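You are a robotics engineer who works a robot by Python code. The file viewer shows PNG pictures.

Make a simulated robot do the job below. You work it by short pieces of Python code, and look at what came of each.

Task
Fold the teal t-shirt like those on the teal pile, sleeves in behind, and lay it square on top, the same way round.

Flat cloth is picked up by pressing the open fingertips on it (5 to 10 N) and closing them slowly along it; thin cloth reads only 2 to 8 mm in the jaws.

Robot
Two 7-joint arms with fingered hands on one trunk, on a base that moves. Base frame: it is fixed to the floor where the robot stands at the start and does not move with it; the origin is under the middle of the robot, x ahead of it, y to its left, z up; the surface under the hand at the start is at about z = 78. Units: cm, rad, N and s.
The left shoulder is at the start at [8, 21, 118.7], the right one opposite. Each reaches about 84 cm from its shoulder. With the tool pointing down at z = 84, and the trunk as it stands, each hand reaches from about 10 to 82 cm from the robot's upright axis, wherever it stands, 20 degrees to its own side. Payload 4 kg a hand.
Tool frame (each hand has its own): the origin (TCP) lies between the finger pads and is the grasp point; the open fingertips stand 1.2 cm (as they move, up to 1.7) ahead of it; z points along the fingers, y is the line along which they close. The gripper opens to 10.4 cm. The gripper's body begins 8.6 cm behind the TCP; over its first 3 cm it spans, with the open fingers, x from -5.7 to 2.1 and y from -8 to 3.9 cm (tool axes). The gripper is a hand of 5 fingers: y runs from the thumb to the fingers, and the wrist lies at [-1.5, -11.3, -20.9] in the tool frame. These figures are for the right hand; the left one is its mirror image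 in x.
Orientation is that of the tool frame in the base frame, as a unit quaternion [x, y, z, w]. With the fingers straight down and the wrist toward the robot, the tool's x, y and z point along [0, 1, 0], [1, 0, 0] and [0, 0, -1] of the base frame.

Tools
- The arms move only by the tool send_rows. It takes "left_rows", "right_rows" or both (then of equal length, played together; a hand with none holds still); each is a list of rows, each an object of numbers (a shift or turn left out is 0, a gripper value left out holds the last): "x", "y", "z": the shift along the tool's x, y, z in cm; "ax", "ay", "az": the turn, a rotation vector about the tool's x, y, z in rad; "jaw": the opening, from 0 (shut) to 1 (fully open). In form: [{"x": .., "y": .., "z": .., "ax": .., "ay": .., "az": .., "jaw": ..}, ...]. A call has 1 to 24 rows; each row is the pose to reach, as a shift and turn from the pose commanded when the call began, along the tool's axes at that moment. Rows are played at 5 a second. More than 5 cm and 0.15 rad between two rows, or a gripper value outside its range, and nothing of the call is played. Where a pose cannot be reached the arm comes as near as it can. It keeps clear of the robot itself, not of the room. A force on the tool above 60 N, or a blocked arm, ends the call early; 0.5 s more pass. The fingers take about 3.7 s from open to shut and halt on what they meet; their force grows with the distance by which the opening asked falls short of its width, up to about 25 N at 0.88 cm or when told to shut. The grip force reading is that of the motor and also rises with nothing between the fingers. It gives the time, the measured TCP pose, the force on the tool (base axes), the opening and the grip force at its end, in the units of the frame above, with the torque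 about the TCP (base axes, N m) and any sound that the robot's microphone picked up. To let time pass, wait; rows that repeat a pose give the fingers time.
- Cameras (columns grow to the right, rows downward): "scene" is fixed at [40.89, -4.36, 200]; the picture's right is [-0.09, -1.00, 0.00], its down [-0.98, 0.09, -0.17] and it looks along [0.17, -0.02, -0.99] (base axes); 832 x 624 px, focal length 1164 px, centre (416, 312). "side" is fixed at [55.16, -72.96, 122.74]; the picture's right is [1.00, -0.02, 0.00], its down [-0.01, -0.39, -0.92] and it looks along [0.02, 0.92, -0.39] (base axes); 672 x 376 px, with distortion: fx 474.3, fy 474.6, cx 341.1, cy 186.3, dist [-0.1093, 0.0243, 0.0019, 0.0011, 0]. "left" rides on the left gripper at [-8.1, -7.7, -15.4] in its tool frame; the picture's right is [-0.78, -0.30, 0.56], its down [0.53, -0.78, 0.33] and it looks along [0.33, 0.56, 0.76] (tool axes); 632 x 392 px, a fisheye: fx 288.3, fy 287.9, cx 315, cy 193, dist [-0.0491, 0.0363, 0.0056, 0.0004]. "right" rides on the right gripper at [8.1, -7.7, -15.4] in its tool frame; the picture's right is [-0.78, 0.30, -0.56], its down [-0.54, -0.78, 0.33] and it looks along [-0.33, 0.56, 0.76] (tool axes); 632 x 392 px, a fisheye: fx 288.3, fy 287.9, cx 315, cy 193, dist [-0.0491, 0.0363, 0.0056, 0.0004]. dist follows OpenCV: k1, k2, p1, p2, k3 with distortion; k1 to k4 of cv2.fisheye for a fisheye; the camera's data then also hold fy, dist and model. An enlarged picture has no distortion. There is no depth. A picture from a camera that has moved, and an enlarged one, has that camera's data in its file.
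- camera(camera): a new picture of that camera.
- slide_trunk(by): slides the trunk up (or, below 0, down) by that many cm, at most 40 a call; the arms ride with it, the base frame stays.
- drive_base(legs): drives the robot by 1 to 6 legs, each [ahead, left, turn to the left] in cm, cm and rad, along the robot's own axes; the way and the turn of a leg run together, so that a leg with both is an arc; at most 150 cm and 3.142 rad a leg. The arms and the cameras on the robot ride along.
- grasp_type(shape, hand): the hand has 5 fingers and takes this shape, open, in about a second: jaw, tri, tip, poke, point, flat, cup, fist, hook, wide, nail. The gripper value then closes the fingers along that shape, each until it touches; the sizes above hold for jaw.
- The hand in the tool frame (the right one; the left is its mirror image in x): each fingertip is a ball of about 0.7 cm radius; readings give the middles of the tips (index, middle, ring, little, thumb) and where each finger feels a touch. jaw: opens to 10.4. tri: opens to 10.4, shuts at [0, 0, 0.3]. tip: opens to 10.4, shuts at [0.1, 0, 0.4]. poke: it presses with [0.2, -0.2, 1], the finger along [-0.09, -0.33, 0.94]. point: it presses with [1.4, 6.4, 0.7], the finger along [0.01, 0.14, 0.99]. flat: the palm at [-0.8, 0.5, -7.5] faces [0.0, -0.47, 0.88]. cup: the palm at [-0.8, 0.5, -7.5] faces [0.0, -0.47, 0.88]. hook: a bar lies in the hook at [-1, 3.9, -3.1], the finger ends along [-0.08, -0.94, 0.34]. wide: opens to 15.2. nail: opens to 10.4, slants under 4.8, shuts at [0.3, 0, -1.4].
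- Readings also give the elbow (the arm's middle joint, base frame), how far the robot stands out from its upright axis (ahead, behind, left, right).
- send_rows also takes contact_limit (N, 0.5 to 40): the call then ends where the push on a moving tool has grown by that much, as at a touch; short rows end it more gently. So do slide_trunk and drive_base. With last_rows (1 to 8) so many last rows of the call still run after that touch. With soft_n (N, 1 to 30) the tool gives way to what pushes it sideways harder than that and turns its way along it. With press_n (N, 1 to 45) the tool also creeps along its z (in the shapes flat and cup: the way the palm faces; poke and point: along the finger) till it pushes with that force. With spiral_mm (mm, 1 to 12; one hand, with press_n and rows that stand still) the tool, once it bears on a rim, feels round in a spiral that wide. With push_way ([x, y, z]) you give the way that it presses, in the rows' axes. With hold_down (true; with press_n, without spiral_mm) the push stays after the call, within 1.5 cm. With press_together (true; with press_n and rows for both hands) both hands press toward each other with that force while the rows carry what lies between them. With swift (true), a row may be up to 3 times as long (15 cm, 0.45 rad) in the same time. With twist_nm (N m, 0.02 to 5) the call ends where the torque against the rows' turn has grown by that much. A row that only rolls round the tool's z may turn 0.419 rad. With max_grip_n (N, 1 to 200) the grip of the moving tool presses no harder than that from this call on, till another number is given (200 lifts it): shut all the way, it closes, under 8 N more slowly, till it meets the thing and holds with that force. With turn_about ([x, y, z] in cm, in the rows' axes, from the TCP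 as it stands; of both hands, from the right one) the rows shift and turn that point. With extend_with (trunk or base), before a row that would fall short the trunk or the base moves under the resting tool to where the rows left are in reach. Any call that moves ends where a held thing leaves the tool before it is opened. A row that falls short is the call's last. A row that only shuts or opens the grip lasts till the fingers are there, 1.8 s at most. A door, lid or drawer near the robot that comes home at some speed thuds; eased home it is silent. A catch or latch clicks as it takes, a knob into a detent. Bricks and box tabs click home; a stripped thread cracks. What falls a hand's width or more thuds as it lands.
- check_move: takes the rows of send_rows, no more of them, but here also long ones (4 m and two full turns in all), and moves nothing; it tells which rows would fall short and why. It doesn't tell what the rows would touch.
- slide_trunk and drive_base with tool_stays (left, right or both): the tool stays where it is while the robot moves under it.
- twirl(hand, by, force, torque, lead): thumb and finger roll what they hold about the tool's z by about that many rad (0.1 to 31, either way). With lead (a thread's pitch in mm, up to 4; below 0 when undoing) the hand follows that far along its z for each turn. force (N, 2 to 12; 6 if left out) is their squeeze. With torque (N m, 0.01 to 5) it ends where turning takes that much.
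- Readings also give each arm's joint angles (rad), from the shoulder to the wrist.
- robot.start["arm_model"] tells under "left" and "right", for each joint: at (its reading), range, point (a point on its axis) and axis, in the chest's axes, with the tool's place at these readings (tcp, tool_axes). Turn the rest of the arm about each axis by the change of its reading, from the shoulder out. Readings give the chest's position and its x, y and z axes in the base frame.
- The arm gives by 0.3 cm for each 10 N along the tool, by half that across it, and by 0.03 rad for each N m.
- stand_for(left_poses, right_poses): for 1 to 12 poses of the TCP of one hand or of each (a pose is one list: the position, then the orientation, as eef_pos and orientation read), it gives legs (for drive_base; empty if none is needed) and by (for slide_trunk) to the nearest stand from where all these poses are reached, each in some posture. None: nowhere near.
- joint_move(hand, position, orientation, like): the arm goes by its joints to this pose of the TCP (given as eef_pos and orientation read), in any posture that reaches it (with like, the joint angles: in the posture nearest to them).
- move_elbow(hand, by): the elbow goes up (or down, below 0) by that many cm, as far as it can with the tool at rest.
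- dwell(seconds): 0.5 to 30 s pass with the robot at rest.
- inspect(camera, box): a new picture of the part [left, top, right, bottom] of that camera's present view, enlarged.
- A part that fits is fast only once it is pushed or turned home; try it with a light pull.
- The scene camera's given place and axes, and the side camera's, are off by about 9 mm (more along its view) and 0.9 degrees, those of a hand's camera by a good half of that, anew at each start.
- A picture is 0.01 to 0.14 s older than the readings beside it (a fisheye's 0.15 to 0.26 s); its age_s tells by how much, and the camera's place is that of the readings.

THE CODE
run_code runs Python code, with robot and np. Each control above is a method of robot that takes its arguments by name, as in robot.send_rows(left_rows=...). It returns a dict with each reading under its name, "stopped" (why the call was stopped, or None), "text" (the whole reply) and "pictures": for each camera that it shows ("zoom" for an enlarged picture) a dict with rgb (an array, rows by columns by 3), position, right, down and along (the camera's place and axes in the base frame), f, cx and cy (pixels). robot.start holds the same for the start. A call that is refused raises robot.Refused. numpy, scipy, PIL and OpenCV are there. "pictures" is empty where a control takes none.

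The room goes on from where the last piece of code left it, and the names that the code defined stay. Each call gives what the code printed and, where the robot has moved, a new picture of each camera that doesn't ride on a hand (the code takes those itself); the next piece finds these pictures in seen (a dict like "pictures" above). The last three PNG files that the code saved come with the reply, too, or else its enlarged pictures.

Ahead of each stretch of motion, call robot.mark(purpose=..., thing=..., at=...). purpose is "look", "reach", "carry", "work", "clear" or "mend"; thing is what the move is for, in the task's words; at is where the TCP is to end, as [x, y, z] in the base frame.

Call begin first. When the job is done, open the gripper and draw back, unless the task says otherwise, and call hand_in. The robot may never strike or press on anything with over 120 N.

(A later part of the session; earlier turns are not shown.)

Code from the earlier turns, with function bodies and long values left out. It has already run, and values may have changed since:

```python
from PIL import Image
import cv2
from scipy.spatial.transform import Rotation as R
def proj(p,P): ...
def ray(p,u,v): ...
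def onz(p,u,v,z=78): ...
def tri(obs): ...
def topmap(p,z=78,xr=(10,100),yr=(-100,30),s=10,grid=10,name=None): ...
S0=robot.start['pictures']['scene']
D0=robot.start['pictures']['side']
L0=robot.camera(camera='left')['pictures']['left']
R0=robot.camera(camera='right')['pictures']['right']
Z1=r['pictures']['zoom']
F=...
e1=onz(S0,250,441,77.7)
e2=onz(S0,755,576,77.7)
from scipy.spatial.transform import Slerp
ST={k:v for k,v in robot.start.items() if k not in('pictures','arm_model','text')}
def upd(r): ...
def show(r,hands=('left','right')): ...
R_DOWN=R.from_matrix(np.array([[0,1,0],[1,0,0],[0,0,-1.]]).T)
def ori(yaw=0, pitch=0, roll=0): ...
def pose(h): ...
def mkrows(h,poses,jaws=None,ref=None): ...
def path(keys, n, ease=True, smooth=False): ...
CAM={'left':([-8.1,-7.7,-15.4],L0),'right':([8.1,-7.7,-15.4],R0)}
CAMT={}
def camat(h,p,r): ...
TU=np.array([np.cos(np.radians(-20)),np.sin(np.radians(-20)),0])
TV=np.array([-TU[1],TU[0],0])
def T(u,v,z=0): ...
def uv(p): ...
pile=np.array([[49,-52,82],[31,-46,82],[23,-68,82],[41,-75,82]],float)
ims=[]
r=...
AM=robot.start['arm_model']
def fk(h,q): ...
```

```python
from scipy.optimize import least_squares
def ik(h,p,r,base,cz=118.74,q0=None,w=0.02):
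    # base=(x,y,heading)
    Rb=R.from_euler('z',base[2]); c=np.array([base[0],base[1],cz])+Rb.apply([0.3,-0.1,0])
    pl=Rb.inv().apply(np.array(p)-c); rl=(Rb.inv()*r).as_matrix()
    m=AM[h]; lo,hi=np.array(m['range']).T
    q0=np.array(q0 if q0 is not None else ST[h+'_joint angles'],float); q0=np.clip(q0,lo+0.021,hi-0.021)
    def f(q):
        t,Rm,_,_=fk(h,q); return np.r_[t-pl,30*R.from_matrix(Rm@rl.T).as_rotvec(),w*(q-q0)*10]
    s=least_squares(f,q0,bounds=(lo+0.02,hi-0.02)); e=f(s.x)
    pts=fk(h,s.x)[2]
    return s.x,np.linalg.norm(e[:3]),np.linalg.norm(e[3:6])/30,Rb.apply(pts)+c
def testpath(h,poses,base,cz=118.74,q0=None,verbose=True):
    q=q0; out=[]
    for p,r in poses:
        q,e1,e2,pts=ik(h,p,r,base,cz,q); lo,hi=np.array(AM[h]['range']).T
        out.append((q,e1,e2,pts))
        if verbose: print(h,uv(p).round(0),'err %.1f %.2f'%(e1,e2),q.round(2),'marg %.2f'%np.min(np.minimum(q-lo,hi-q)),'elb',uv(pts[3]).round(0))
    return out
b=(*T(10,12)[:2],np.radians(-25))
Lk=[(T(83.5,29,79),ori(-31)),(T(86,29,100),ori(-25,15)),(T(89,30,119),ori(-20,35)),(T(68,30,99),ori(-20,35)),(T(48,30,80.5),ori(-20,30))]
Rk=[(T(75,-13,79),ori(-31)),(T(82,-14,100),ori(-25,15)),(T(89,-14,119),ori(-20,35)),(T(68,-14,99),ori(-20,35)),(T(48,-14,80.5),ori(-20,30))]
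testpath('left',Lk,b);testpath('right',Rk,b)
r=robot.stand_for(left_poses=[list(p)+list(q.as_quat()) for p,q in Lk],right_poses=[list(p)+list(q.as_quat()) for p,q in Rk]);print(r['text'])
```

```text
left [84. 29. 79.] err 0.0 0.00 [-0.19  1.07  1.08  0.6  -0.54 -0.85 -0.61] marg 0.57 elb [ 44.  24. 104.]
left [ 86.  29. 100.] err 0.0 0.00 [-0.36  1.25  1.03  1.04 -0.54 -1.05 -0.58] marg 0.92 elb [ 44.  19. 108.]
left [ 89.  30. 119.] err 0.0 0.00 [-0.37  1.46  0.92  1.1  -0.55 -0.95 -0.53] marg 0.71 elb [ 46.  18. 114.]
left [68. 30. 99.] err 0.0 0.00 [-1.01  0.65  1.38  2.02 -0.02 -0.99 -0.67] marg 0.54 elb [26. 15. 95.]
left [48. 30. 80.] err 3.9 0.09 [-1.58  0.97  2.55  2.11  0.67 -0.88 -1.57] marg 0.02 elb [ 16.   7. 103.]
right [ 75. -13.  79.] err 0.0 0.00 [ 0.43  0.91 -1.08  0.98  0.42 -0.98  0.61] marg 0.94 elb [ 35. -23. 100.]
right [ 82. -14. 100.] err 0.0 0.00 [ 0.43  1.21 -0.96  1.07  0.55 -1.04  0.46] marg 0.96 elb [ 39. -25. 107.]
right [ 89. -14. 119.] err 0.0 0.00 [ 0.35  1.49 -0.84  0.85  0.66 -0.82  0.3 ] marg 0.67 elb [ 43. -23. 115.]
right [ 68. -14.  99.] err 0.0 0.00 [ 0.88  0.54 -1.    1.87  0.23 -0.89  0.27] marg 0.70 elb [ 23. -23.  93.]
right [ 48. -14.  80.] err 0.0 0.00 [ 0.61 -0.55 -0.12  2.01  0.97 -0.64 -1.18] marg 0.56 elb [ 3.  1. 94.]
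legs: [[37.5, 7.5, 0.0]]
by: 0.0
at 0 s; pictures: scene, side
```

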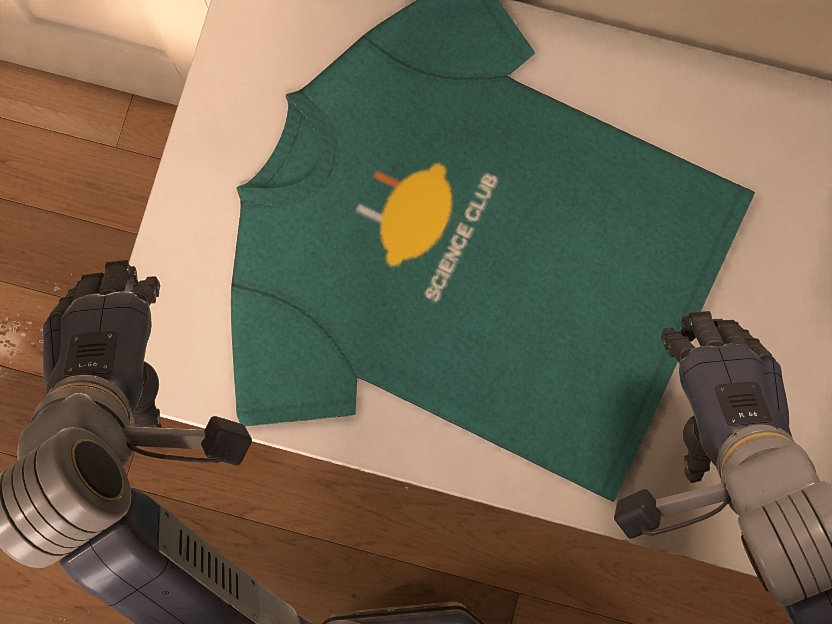

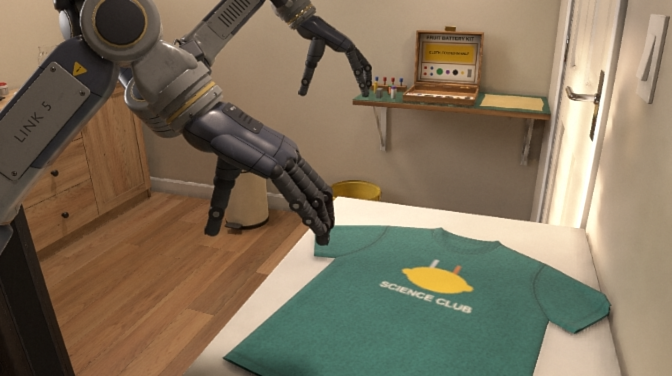

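```python
def leg_to(x,y,hd):
    bx,by,bh=ST['robot x, y, heading']; th=hd-bh
    d=R.from_euler('z',-bh).apply([x-bx,y-by,0])[:2]
    if abs(th)<1e-4: return [float(d[0]),float(d[1]),0.]
    V=np.array([[np.sin(th),-(1-np.cos(th))],[1-np.cos(th),np.sin(th)]])/th
    a=np.linalg.solve(V,d); return [float(a[0]),float(a[1]),float(th)]
tgt=T(9.5,10); leg=leg_to(tgt[0],tgt[1],np.radians(-25)); print(tgt,leg)
robot.mark(purpose='reach',thing='teal t-shirt',at=[43.7,-39.5,99.5])
r=upd(robot.drive_base(legs=[leg])); show(r); print(r['text'])
R1=robot.camera(camera='right')['pictures']['right']; L1=robot.camera(camera='left')['pictures']['left']
Image.fromarray(R1['rgb']).resize((1264,784),Image.LANCZOS).save('a.png');Image.fromarray(L1['rgb']).resize((1264,784),Image.LANCZOS).save('b.png')
```

```text
[12.34728133  6.14773485  0.        ] [10.784433031013853, 8.622236249809548, -0.4333323129985824]
t 2.3 stopped None base [12.35, 6.08, -0.438] chest z 118.74
  left [69.07, -2.34, 105.28] F [1.3, 0.8, -0.6] w 10.36 grip 0.1 elbow [37.6, -4.6, 107.3]
  right [43.75, -39.6, 99.5] F [0.9, 1.4, 0.0] w 10.36 grip 0.0 elbow [11.19, -39.9, 99.9]
t: 2.3
left_eef_pos: [69.07, -2.34, 105.28]
left_orientation: [0.842, 0.539, -0.001, -0.001]
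left_wrist_force: [1.3, 0.8, -0.6]
left_torque: [-0.28, -0.01, -0.14]
left_gripper_width: 10.36
left_finger_force: 0.1
left_shape: jaw
left_fingertips: [[-0.55, 5.85, 0.35], [1.14, 5.83, 0.44], [2.78, 6.06, 0.01], [4.32, 5.65, -1.95], [0.05, -5.89, 0.2]]
left_joint angles: [-0.744, 1.218, 0.911, 1.712, -0.817, -1.712, -0.557]
left_elbow: [37.6, -4.6, 107.3]
right_eef_pos: [43.75, -39.6, 99.5]
right_orientation: [0.843, 0.537, -0.001, -0.002]
right_wrist_force: [0.9, 1.4, 0.0]
right_torque: [-0.4, 0.22, -0.17]
right_gripper_width: 10.36
right_finger_force: 0.0
right_shape: jaw
right_fingertips: [[0.65, 5.78, 0.32], [-1.15, 5.92, 0.44], [-2.79, 5.92, -0.02], [-4.29, 5.7, -1.96], [0.03, -5.91, 0.17]]
right_joint angles: [1.045, 0.932, -0.953, 1.984, 0.754, -1.719, 0.396]
right_elbow: [11.19, -39.9, 99.9]
trunk travel left (down, up): [-56.2, 27.8]
robot x, y, heading: [12.35, 6.08, -0.438]
stands out: [63.0, 27.0, 30.0, 50.0]
chest position: [12.54, 5.74, 118.74]
chest axes: [[0.907, -0.4211, -0.0026], [0.4211, 0.907, 0.001], [0.0019, -0.002, 1.0]]
at 2 s; pictures: scene, side, a.png, b.png
```

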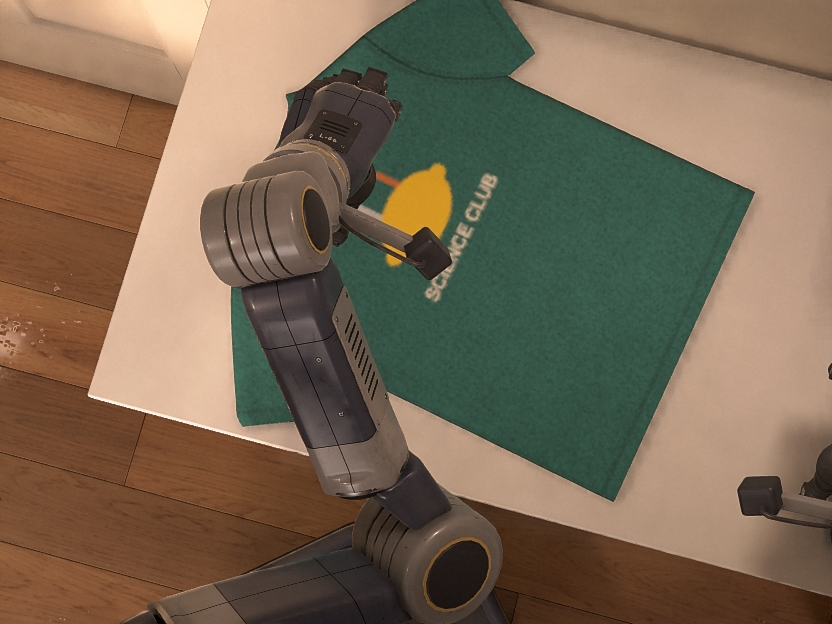

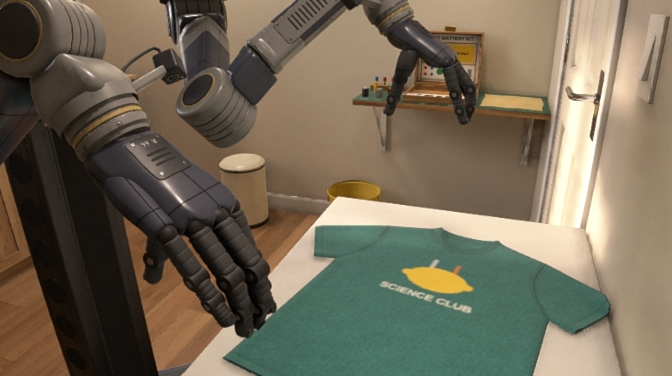

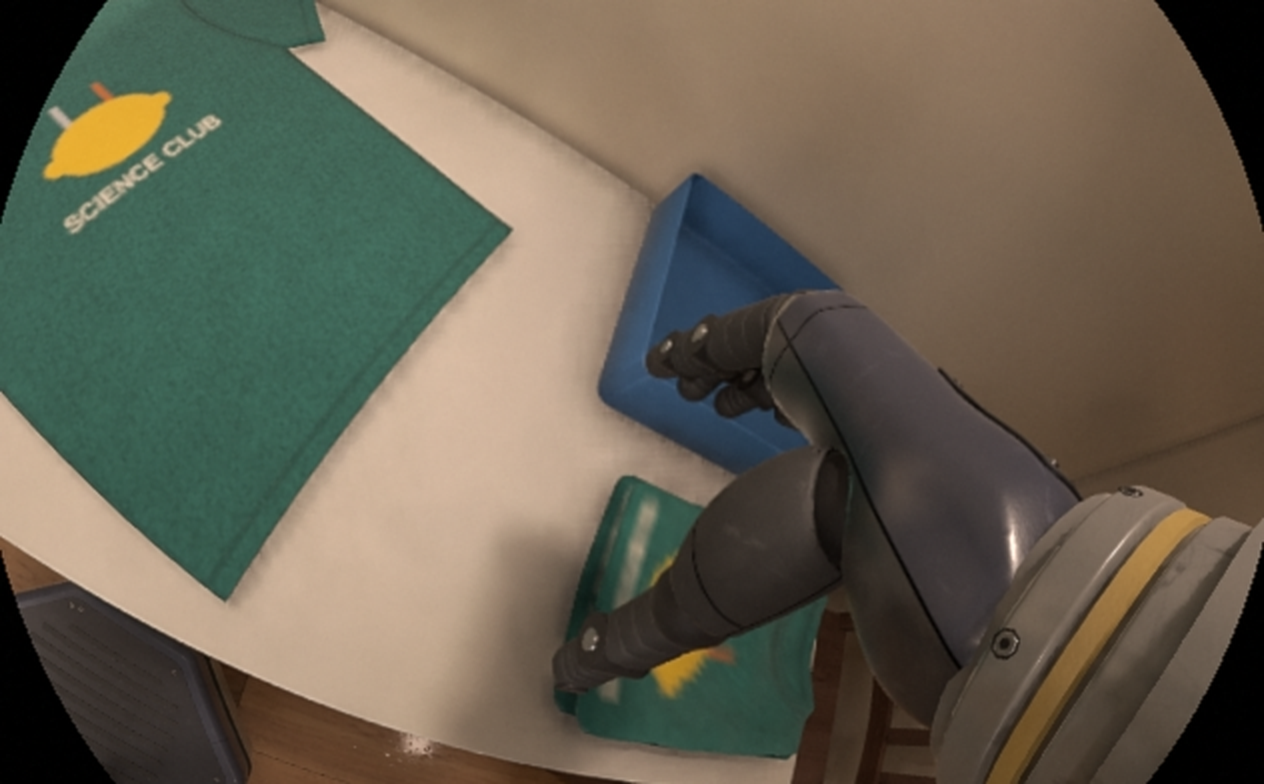

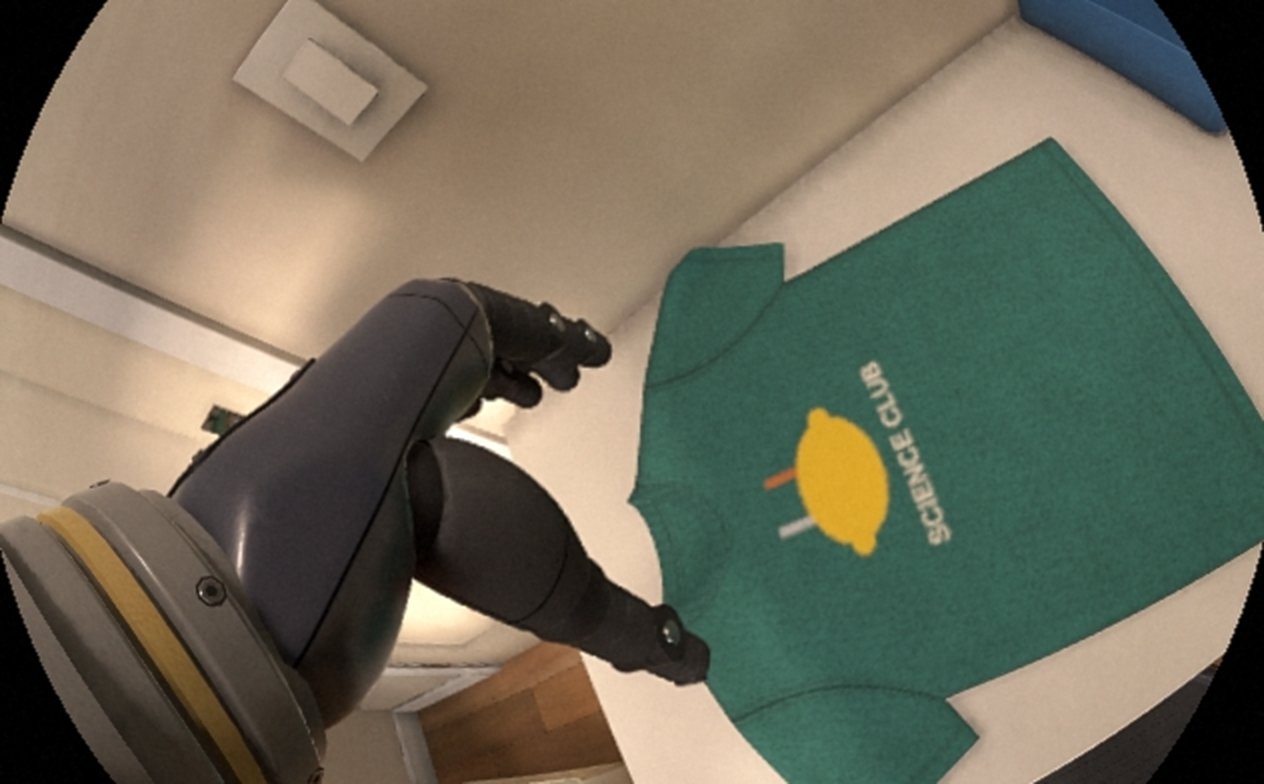

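```python
print(ST['t'],ST['robot x, y, heading'])
Z2=robot.inspect(camera='right',box=[260,220,432,392])['pictures']['zoom']; Image.fromarray(Z2['rgb']).save('a.png')
def tmap(p,z=78,ur=(35,100),vr=(-65,50),s=10,grid=5,name=None):
    us=np.arange(ur[1],ur[0],-1/s); vs=np.arange(vr[1],vr[0],-1/s)
    V,U=np.meshgrid(vs,us)
    P=U[...,None]*TU+V[...,None]*TV+np.array([0,0,z])
    q=proj(p,P).astype(np.float32)
    im=cv2.remap(p['rgb'],q[...,0],q[...,1],cv2.INTER_CUBIC)
    if grid:
        ov=im.copy()
        for x in range(int(np.ceil(ur[0]/grid))*grid,int(ur[1])+1,grid):
            r=int(round((ur[1]-x)*s)); cv2.line(ov,(0,r),(im.shape[1],r),(255,255,255),1)
        for y in range(int(np.ceil(vr[0]/grid))*grid,int(vr[1])+1,grid):
            c=int(round((vr[1]-y)*s)); cv2.line(ov,(c,0),(c,im.shape[0]),(255,255,255),1)
        im=cv2.addWeighted(im,0.78,ov,0.22,0)
        for x in range(int(np.ceil(ur[0]/grid))*grid,int(ur[1])+1,grid):
            r=int(round((ur[1]-x)*s)); cv2.putText(im,str(x),(2,r-2),0,0.42,(255,255,0),1)
        for y in range(int(np.ceil(vr[0]/grid))*grid,int(vr[1])+1,grid):
            c=int(round((vr[1]-y)*s)); cv2.putText(im,str(y),(c+2,12),0,0.42,(255,255,0),1)
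    if name: Image.fromarray(im).save(name)
    return im
ims=[np.hstack([tmap(p,z,ur=(38,73),vr=(-63,-26),s=16) for p in (Z1,Z2)]) for z in (81,83)]
Image.fromarray(np.vstack(ims)).save('b.png')
tmap(S0,78.3,name='c.png');
```

```text
2.3 [12.35, 6.08, -0.438]
at 2 s; pictures: a.png, b.png, c.png
```

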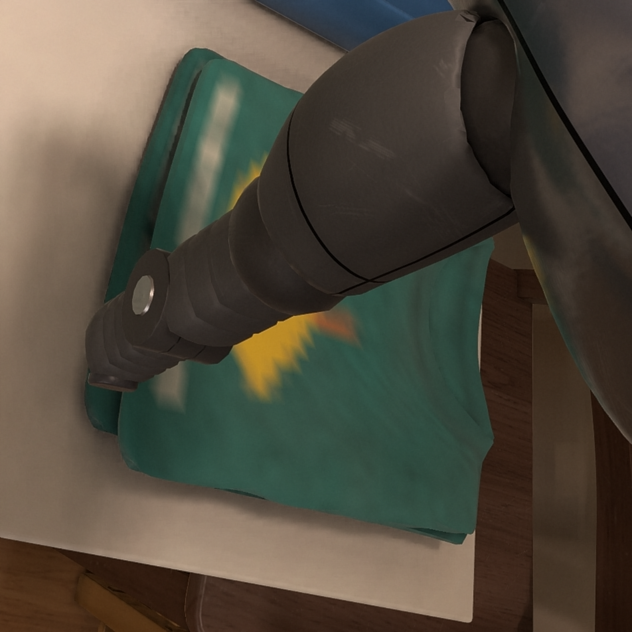

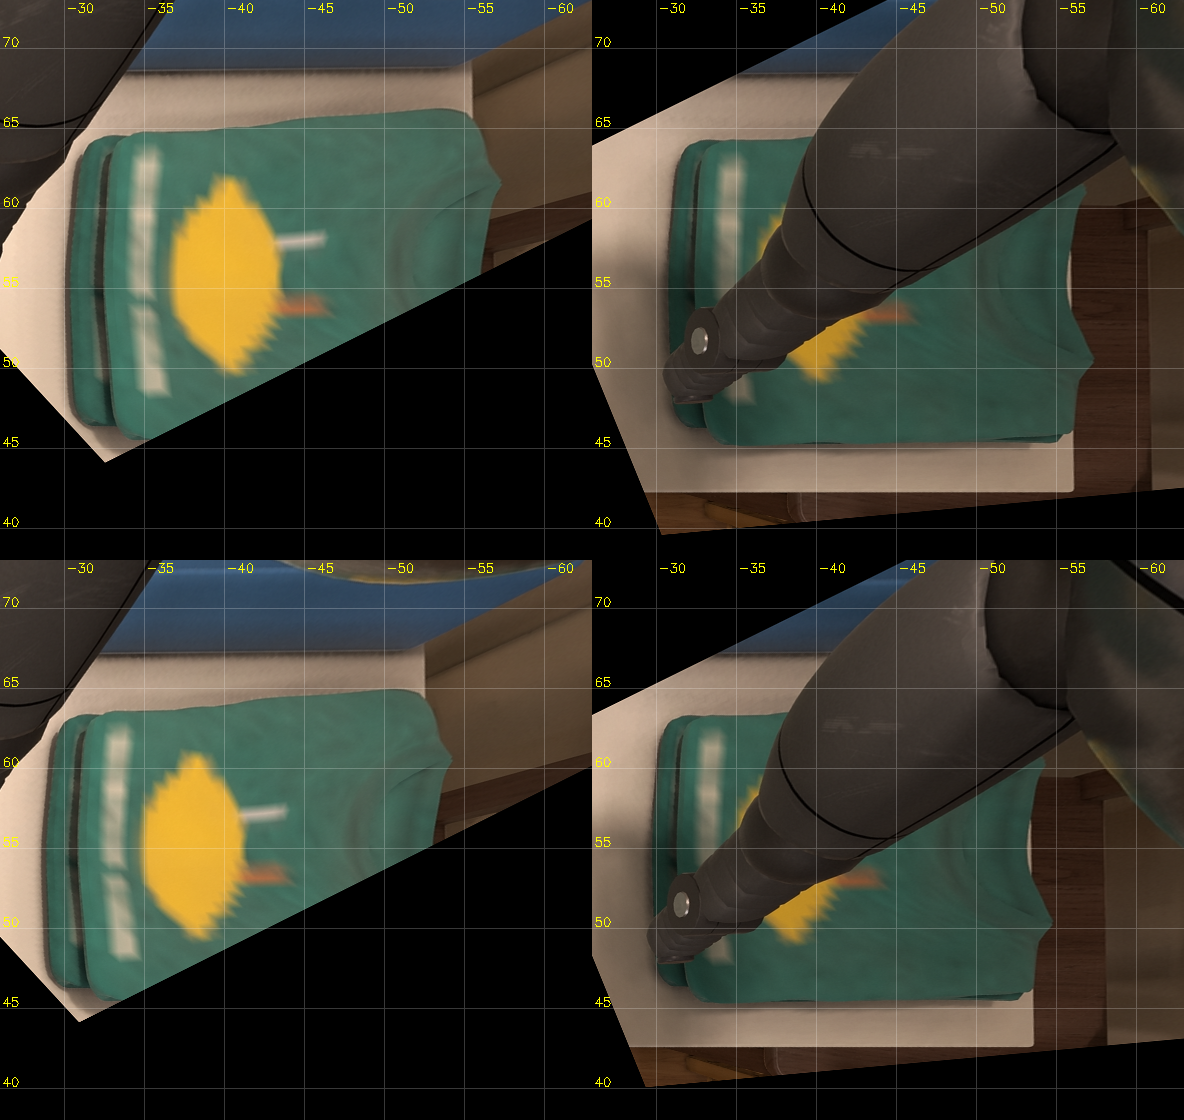

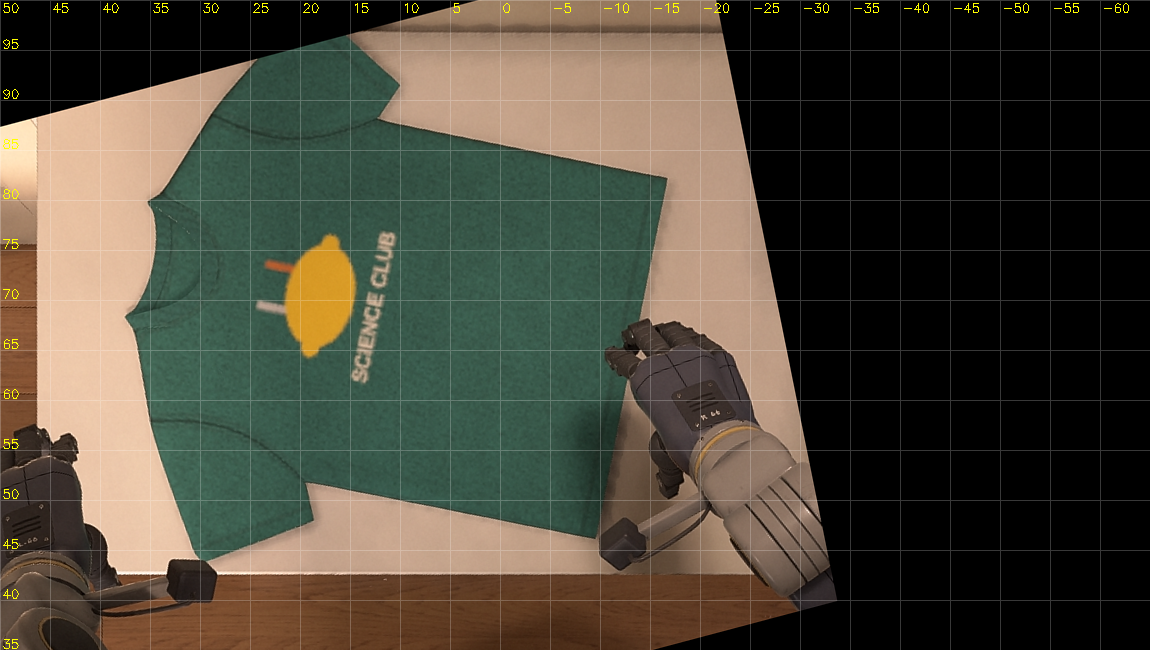

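```python
def refine(p,u,v,w=3):
    g=cv2.cvtColor(p['rgb'],cv2.COLOR_RGB2GRAY); return u,v
def blob(p,kind):
    a=p['rgb'].astype(float); r_,g_,b_=a[...,0],a[...,1],a[...,2]
    m=((r_>150)&(g_>110)&(b_<0.42*r_)&(g_>0.62*r_)).astype(np.uint8)
    n,lab,st,ce=cv2.connectedComponentsWithStats(m)
    g0=proj(p,T(70.5,18,78.3)); i=1+np.argmin([np.linalg.norm(c-g0)+(1e3 if s[4]<100 else 0) for c,s in zip(ce[1:],st[1:])])
    ys,xs=np.nonzero(lab==i); P=np.array([onz(p,x+.5,y+.5,78.3) for x,y in zip(xs[::3],ys[::3])])
    w=np.linalg.norm(P-p['position'],axis=1)**3; c=(P*w[:,None]).sum(0)/w.sum(); return tuple(proj(p,c))
views={'S':(S0,'scene'),'D':(D0,'side'),'R0':(R0,'right'),'R1':(R1,'right'),'L0':(L0,'left'),'L1':(L1,'left')}
OB={'hem_near':{'S':(613.5,501),'D':(223,358),'R0':(180,319.5),'R1':(113.5,301)},
'hem_far':{'S':(755,191.5),'R1':(256.5,115),'L1':(525.5,68.5)},
'armpit_near':{'S':(356,375),'D':(333,258),'R0':(87,125),'L0':(506,220.5),'L1':(473.5,349)},
'collar_near':{'S':(237,187),'D':(441,227.5),'R0':(130.5,20.5),'L0':(382.5,154)},
'collar_far':{'S':(287,94),'D':(499,240.5),'R0':(184,14.5),'L0':(385,101.5),'L1':(314,250)},
'armpit_far':{'S':(508,76),'D':(549,320),'R0':(276,74.5),'L0':(476,40.5),'R1':(145,24),'L1':(392,141)},
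'sl_far':{'S':(535.5,54),'D':(573,333),'R0':(292.5,76),'L0':(479.5,27.5),'R1':(162.5,20.5),'L1':(391.5,121.5)},
'sl_near_lo':{'S':(355,414),'R0':(66,141.5),'L0':(515.5,244.5),'L1':(489.5,369)},
'sl_near_hi':{'S':(240,425),'R0':(15,103),'L0':(447,288),'D':(315,226)},
'tcorner':{'S':(88,396),'D':(335,197),'L0':(347,306.5)},
'lemon':{k:blob(v[0],0) for k,v in views.items()}}
names=['scene','side','right','left']
def adj(p,x):
    B=np.array([p['right'],p['down'],p['along']]).T; Bn=B@R.from_rotvec(x[:3]).as_matrix()
    q=dict(p); q['right'],q['down'],q['along']=Bn.T; q['position']=p['position']+B@x[3:6]; return q
keys=list(OB); X0=np.array([tri([(views[k][0],*o) for k,o in OB[n].items()])[0] for n in keys])
def res(x):
    C={n:x[6*i:6*i+6] for i,n in enumerate(names)}; X=x[24:].reshape(-1,3); out=[]
    V={k:adj(p,C[n]) for k,(p,n) in views.items()}
    for j,n in enumerate(keys):
        for k,o in OB[n].items(): out+=list((proj(V[k],X[j])-o)/0.8)
        out.append((X[j,2]-X[0,2]+(0.3 if n=='tcorner' else 0))/0.2)
    for n in names:
        s=1 if n in('scene','side') else 0.55
        out+=list(C[n][:3]/np.radians(0.55*s))+list(C[n][3:]/(np.array([.5,.5,.9])*s))
    return np.array(out)
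s=least_squares(res,np.r_[np.zeros(24),X0.ravel()],loss='soft_l1')
CAL={n:s.x[6*i:6*i+6] for i,n in enumerate(names)}; XP=dict(zip(keys,s.x[24:].reshape(-1,3)))
print(np.sqrt(np.mean(res(s.x)**2)))
for n in names: print(n,np.degrees(CAL[n][:3]).round(2),CAL[n][3:].round(2))
for n in keys: print(n,uv(XP[n]).round(1))
def cam(c): return adj(robot.camera(camera=c)['pictures'][c],CAL[c])
def zoom(c,box): return adj(robot.inspect(camera=c,box=box)['pictures']['zoom'],CAL[c])
Z1c,Z2c=adj(Z1,CAL['right']),adj(Z2,CAL['right'])
print('pile pts',[ (uv(tri(o)[0]).round(1),tri(o)[1]) for o in ([(Z1c,181,600),(Z2c,263,398)],[(Z1c,279,572),(Z2c,356,335)],[(Z1c,222,240),(Z2c,232,85)],[(Z1c,427,525),(Z2c,494,243)])])
Image.fromarray(np.hstack([tmap(p,81,ur=(38,73),vr=(-63,-26),s=16) for p in (Z1c,Z2c)])).save('a.png')
```

```text
0.5983377959335514
scene [-0.08 -0.03 -0.12] [0.03 0.25 0.28]
side [ 0.05 -0.11  0.38] [-0.17  0.01 -0.5 ]
right [ 0.4  -0.08  0.58] [-0.06 -0.43 -0.34]
left [-0.12  0.11  0.12] [0.01 0.08 0.24]
hem_near [45.9 -9.6 78. ]
hem_far [ 81.9 -16.7  78. ]
armpit_near [51.5 19.4 78. ]
collar_near [68.  37.4 77.9]
collar_far [79.5 35.1 78. ]
armpit_far [87.7 12.2 78. ]
sl_far [90.9 10.  78.2]
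sl_near_lo [47.6 18.6 78.1]
sl_near_hi [43.5 29.7 78. ]
tcorner [42.3 46.2 77.7]
lemon [70.  18.  78.1]
pile pts [(array([ 49.5, -39.4,  81.8]), [0.03, 0.03]), (array([ 53.4, -44.9,  81.7]), [0.06, 0.06]), (array([ 63.7, -34.6,  80.9]), [0.12, 0.12]), (array([ 61.8, -57.1,  80.4]), [0.01, 0.01])]
at 2 s; pictures: a.png
```

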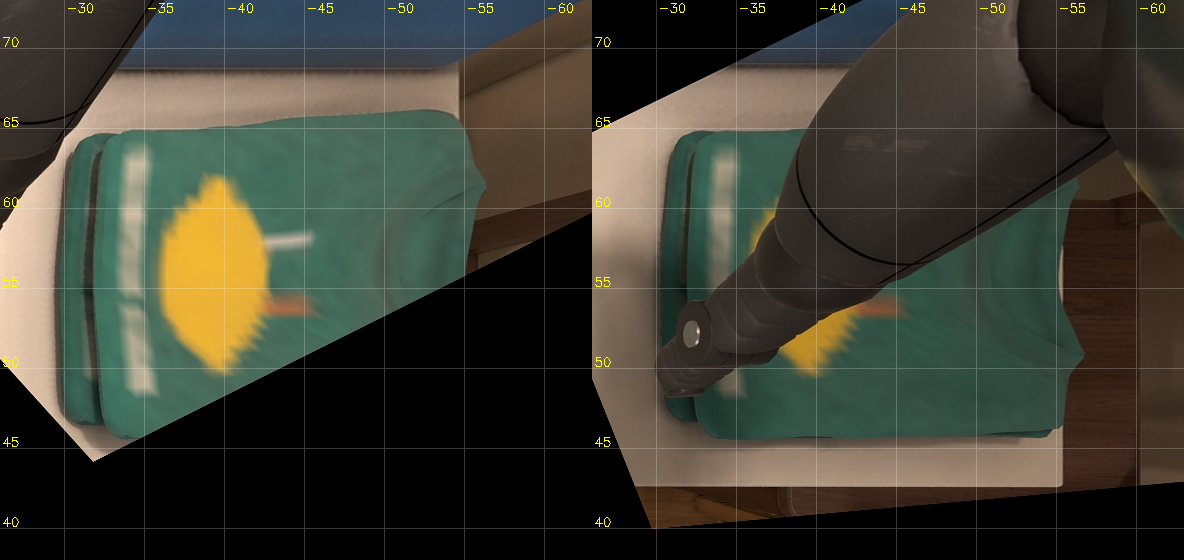

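```python
C0=(XP['collar_near']+XP['collar_far'])/2; HC=(XP['hem_near']+XP['hem_far'])/2
sa=(HC-C0)*[1,1,0]; LEN=np.linalg.norm(sa); sa/=LEN; sb=np.array([-sa[1],sa[0],0]); yawS=np.degrees(np.arctan2(sb[1],sb[0])); print(LEN,sb,yawS)
def SP(a,b,z): p=C0+a*sa+b*sb; p[2]=z; return p
def chk(**kw):
    r=robot.check_move(**kw); t=r['text']; print(t[:600]); return t.startswith('every row is in reach')
PL,PR=SP(5.3,10,82),SP(48,10,82)
n=14
lp=path([pose('left'),(SP(5.3,7,90),ori(yawS)),(PL,ori(yawS))],n,smooth=True); rp=path([pose('right'),(SP(49,6,89),ori(yawS)),(PR,ori(yawS))],n,smooth=True)
j=list(np.linspace(1,0.6,n))
lr,rr=mkrows('left',lp,j),mkrows('right',rp,j)
if chk(left_rows=lr,right_rows=rr):
    robot.mark(purpose='reach',thing='teal t-shirt, far fold line at shoulder and hem',at=PL.tolist())
    r=upd(robot.send_rows(left_rows=lr,right_rows=rr)); show(r); print(r['left_fingertips'],r['right_fingertips'])
    a,b=cam('left'),cam('right'); Image.fromarray(np.vstack([a['rgb'],b['rgb']])).save('a.png')
```

```text
50.3934533907579 [ 0.85432342 -0.51974175  0.        ] -31.314930273876154
every row is in reach
left fingertips at the last pose, as now bent (base frame): [[92.1, -4.3, 81.8], [93.1, -2.9, 81.7], [94.1, -1.5, 82.1], [94.6, -0.1, 84.0], [82.5, 2.3, 81.9]]
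right fingertips at the last pose, as now bent (base frame): [[70.5, -39.8, 81.8], [69.7, -41.3, 81.7], [68.8, -42.7, 82.1], [67.9, -43.9, 84.0], [60.2, -34.2, 81.9]]
t 6.1 stopped None base [12.35, 6.09, -0.438] chest z 118.74
  left [87.51, -0.78, 82.03] F [1.7, -0.3, -1.3] w 6.22 grip 0.0 elbow [48.3, 4.9, 103.6]
  right [65.23, -37.22, 81.98] F [1.1, -0.4, 0.1] w 6.22 grip 0.2 elbow [24.7, -35.4, 100.1]
[[-0.59, 3.8, 0.41], [1.06, 3.73, 0.46], [2.8, 3.84, -0.01], [4.34, 3.97, -1.17], [0.03, -3.92, 0.28]] [[0.6, 3.87, 0.36], [-1.08, 3.66, 0.44], [-2.74, 3.99, 0.01], [-4.36, 4.08, -1.3], [-0.01, -3.89, 0.28]]
at 6 s; pictures: scene, side, a.png
```

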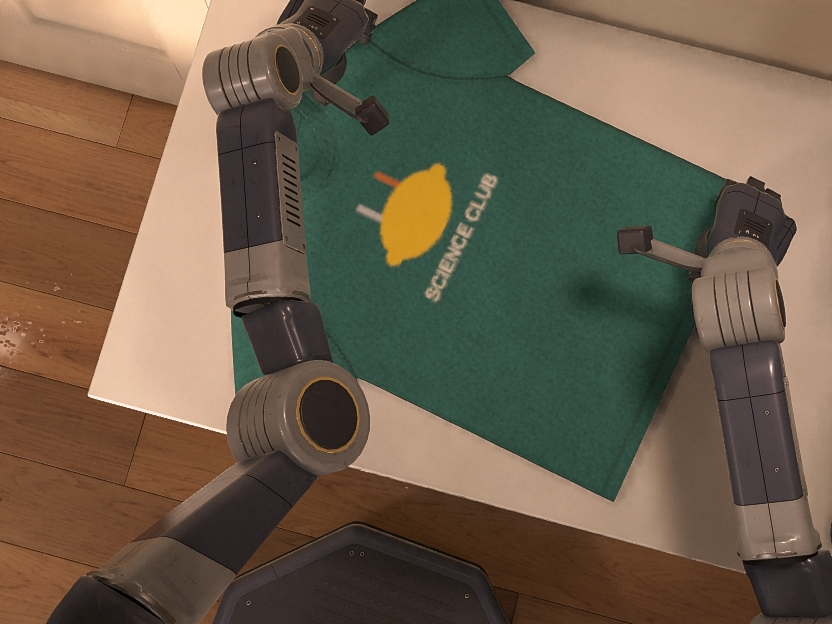

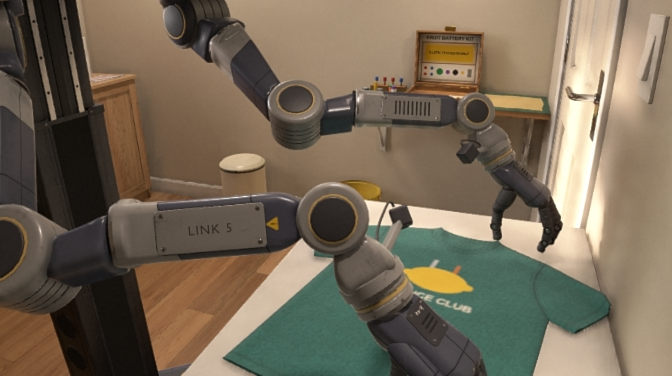

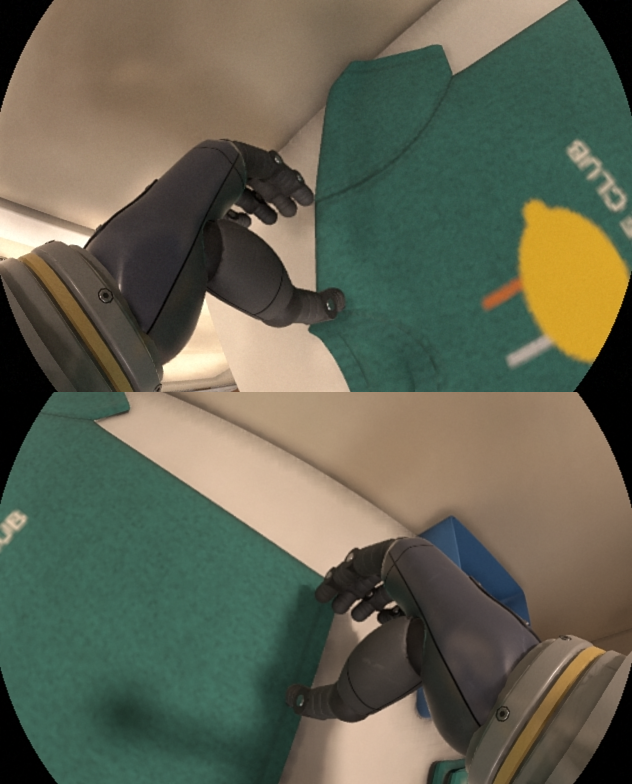

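```python
def tips(h): p,r=pose(h); return p+r.apply(np.array(ST[h+'_fingertips']))
def marktips(h,z=78,box=None,pic=None):
    c=pic if pic is not None else zoom(h,box); im=c['rgb'].copy(); t=tips(h)
    for q in proj(c,t): cv2.circle(im,tuple(int(x) for x in q),4,(0,255,255),1)
    t2=t.copy(); t2[:,2]=z
    for q in proj(c,t2[[0,1,2,4]]): cv2.circle(im,tuple(int(x) for x in q),5,(255,0,0),2)
    return im
Image.fromarray(np.hstack([marktips('left',box=[230,150,420,340]),marktips('right',box=[230,150,420,340])])).save('a.png')
```

```text
at 6 s; pictures: a.png
```

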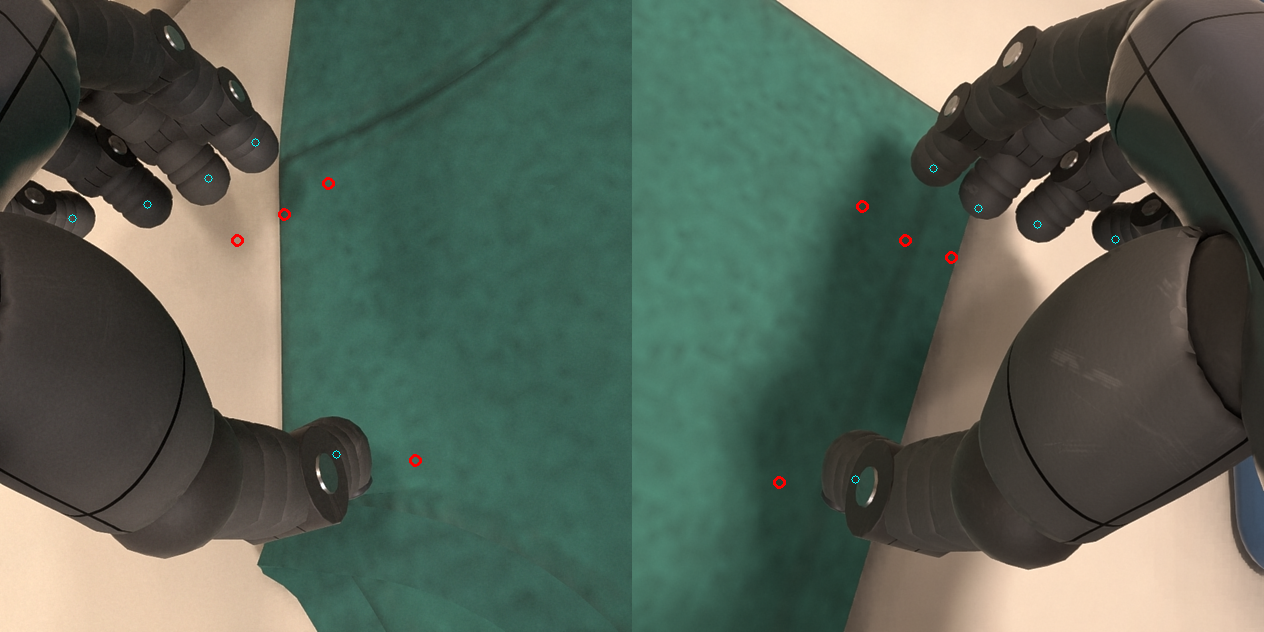

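```python
def go(lk=None,rk=None,n=8,lj=None,rj=None,check=True,ease=True,smooth=True,**kw):
    a={}
    for h,k,j in(('left',lk,lj),('right',rk,rj)):
        if k is None: continue
        ps=path([pose(h)]+k,n,ease=ease,smooth=smooth)
        if j is not None and np.isscalar(j): j=list(np.linspace(ST[h+'_gripper_width']/10.36,j,n+1)[1:])
        a[h+'_rows']=mkrows(h,ps,j)
    if check:
        t=robot.check_move(**a)['text']
        if not t.startswith('every row is in reach'): print('NOT RUN:',t[:1500]); return None
    r=upd(robot.send_rows(**a,**kw)); show(r); return r
robot.mark(purpose='reach',thing='teal t-shirt, far fold line at shoulder and hem',at=SP(5.8,10,79).tolist())
r=go([(SP(5.8,10,79.7),ori(yawS))],[(SP(48,10,79.7),ori(yawS))],n=4)
rows=[{'jaw':0.6}]*6
r=upd(robot.send_rows(left_rows=rows,right_rows=rows,press_n=7)); show(r); print(r['text'][:1200])
```

```text
t 7.4 stopped None base [12.35, 6.09, -0.438] chest z 118.72
  left [87.22, -1.26, 79.7] F [1.6, -0.1, -0.8] w 6.22 grip 0.0 elbow [48.0, 4.9, 103.2]
  right [65.31, -37.45, 79.78] F [1.5, 0.9, 1.1] w 6.22 grip 0.2 elbow [24.6, -34.9, 99.5]
t 9.1 stopped None base [12.35, 6.09, -0.438] chest z 118.73
  left [87.25, -1.26, 79.3] F [1.1, 0.7, 7.6] w 6.2 grip 0.0 elbow [48.1, 5.2, 103.1]
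  right [65.34, -37.42, 79.27] F [0.5, 0.7, 6.9] w 6.2 grip 0.0 elbow [24.7, -34.7, 99.3]
t: 9.1
left_eef_pos: [87.25, -1.26, 79.3]
left_orientation: [0.87, 0.492, 0.003, 0.0]
left_wrist_force: [1.1, 0.7, 7.6]
left_mean force: [1.16, 0.56, 5.14]
left_torque: [-0.11, 0.22, -0.13]
left_gripper_width: 6.2
left_finger_force: 0.0
left_shape: jaw
left_fingertips: [[-0.59, 3.8, 0.41], [1.11, 3.86, 0.4], [2.8, 3.84, -0.01], [4.34, 3.97, -1.17], [0.03, -3.92, 0.28]]
left_joint angles: [-0.192, 1.054, 1.098, 0.679, -0.506, -0.887, -0.677]
left_elbow: [48.1, 5.2, 103.1]
right_eef_pos: [65.34, -37.42, 79.27]
right_orientation: [0.872, 0.49, 0.001, 0.002]
right_wrist_force: [0.5, 0.7, 6.9]
right_mean force: [0.9, 0.93, 4.13]
right_torque: [-0.34, 0.14, -0.05]
right_gripper_width: 6.2
right_finger_force: 0.0
right_shape: jaw
right_fingertips: [[0.6, 3.87, 0.36], [-1.08, 3.66, 0.44], [-2.74, 3.99, 0.01], [-4.36, 4.08, -1.3], [-0.01, -3.89, 0.28]]
right_joint angles: [0.407, 0.899, -1.096, 1.025, 0.375, -1.018, 0.684]
right_elbow: [24.7, -34.7, 99.3]
left joints allow a turn about the tool's z of: [0.524, -1.222]
right joints allow a turn about the tool's z of: [1.222, -1.396]
trunk travel left (down, up): [-56.2, 27.8]
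robot x, y, heading: [12.35, 6.09, -0.438]
stands out: [78.0, 27.0
at 9 s; pictures: scene, side
```

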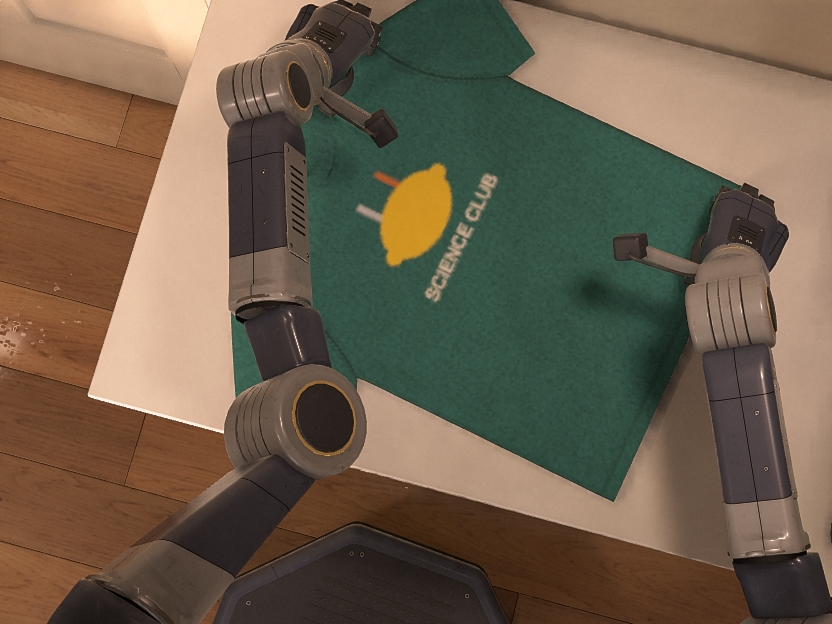

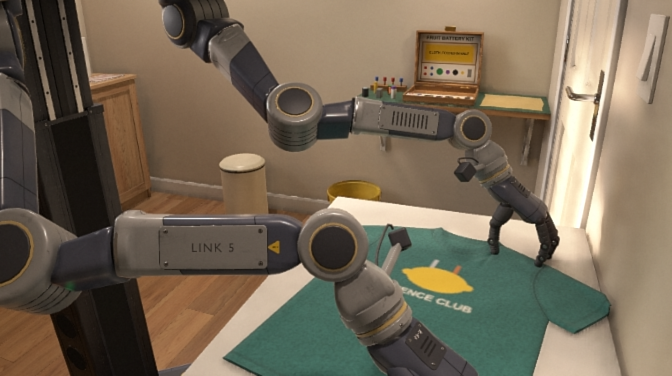

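```python
def handpics(name='a.png',box=[210,130,440,360]):
    Image.fromarray(np.hstack([zoom('left',box)['rgb'],zoom('right',box)['rgb']])).save(name)
def touch(r):
    print({k:v for k,v in r.items() if 'touch' in k or 'feel' in k or 'sound' in k})
rows=[{'jaw':float(j)} for j in np.linspace(0.6,0,15)[1:]]+[{'jaw':0}]*2
r=upd(robot.send_rows(left_rows=rows,right_rows=rows,press_n=7)); show(r); touch(r); print(r['left_fingertips'],r['right_fingertips'])
handpics()
```

```text
t 15.4 stopped None base [12.35, 6.09, -0.438] chest z 118.72
  left [87.44, -1.3, 79.31] F [1.4, -1.1, 7.6] w 0.86 grip 25.4 elbow [48.2, 5.3, 103.1]
  right [65.55, -37.24, 79.21] F [1.6, 2.8, 6.7] w 0.58 grip 24.5 elbow [24.7, -34.6, 99.3]
{}
[[-0.54, 1.16, 0.38], [1.06, 1.05, 0.27], [2.69, 0.71, 0.03], [4.32, 0.85, -1.18], [-0.24, -0.54, 0.0]] [[0.17, 1.06, 0.41], [-1.17, 0.85, 0.28], [-2.67, 0.48, -0.01], [-4.29, 0.71, -1.22], [-0.08, -0.32, 0.0]]
at 16 s; pictures: scene, side, a.png
```

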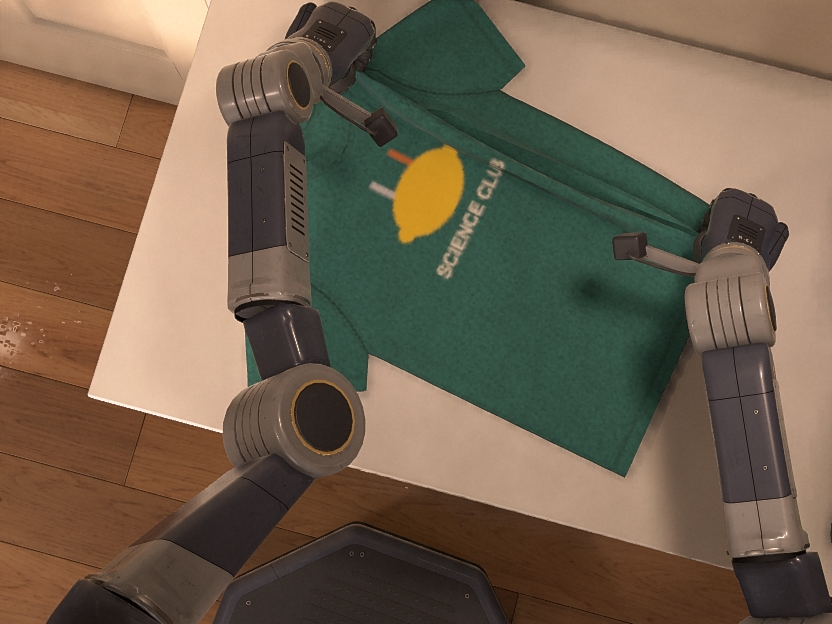

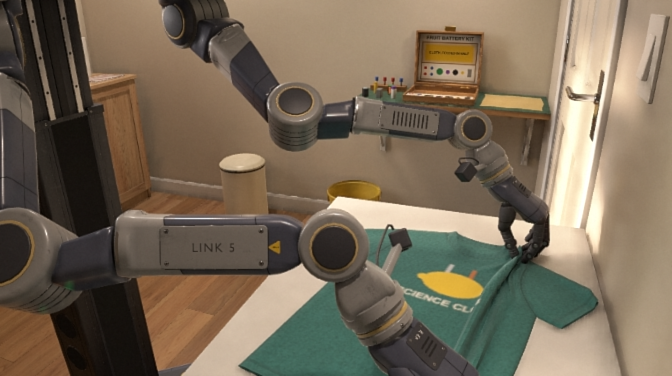

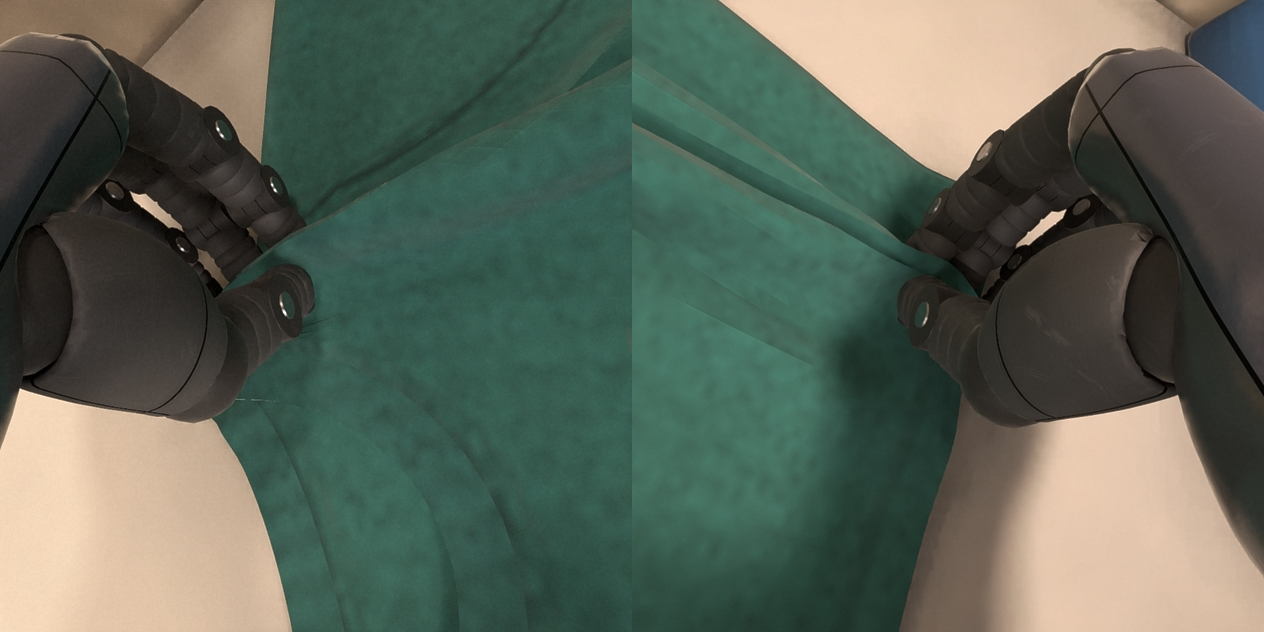

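```python
pl,pr=pose('left')[0],pose('right')[0]; SEP=np.linalg.norm(pl-pr); print(uv(pl),uv(pr),SEP)
def pair(u,v,z,ang,pitch,sep=None):
    # ang: heading of the line's normal relative to the table (deg)
    sep=sep or SEP; d=R.from_euler('z',ang,degrees=True).apply(TV)*sep/2; c=T(u,v,z); o=ori(-20+ang,pitch)
    return (c+d,o),(c-d,o)
ks=[pair(78.5,8,83,-11,0,SEP+0.2),pair(81,8,100,-4,12,SEP+0.4)]
robot.mark(purpose='work',thing='teal t-shirt: lift by the fold line to turn it onto its front',at=ks[-1][0][0].tolist())
r=go([k[0] for k in ks],[k[1] for k in ks],n=12)
handpics(box=[120,0,512,392])
```

```text
[82.61134895 28.68464093 79.31      ] [ 74.33368143 -12.5747328   79.21      ] 42.081655148057095
t 19.1 stopped None base [12.35, 6.09, -0.438] chest z 118.73
  left [87.4, -0.92, 99.43] F [0.2, 2.9, -1.2] w 0.52 grip 25.0 elbow [46.2, 0.2, 107.5]
  right [70.15, -39.77, 99.53] F [0.4, 2.5, -2.3] w 0.0 grip 25.1 elbow [27.6, -38.0, 106.4]
at 19 s; pictures: scene, side, a.png
```

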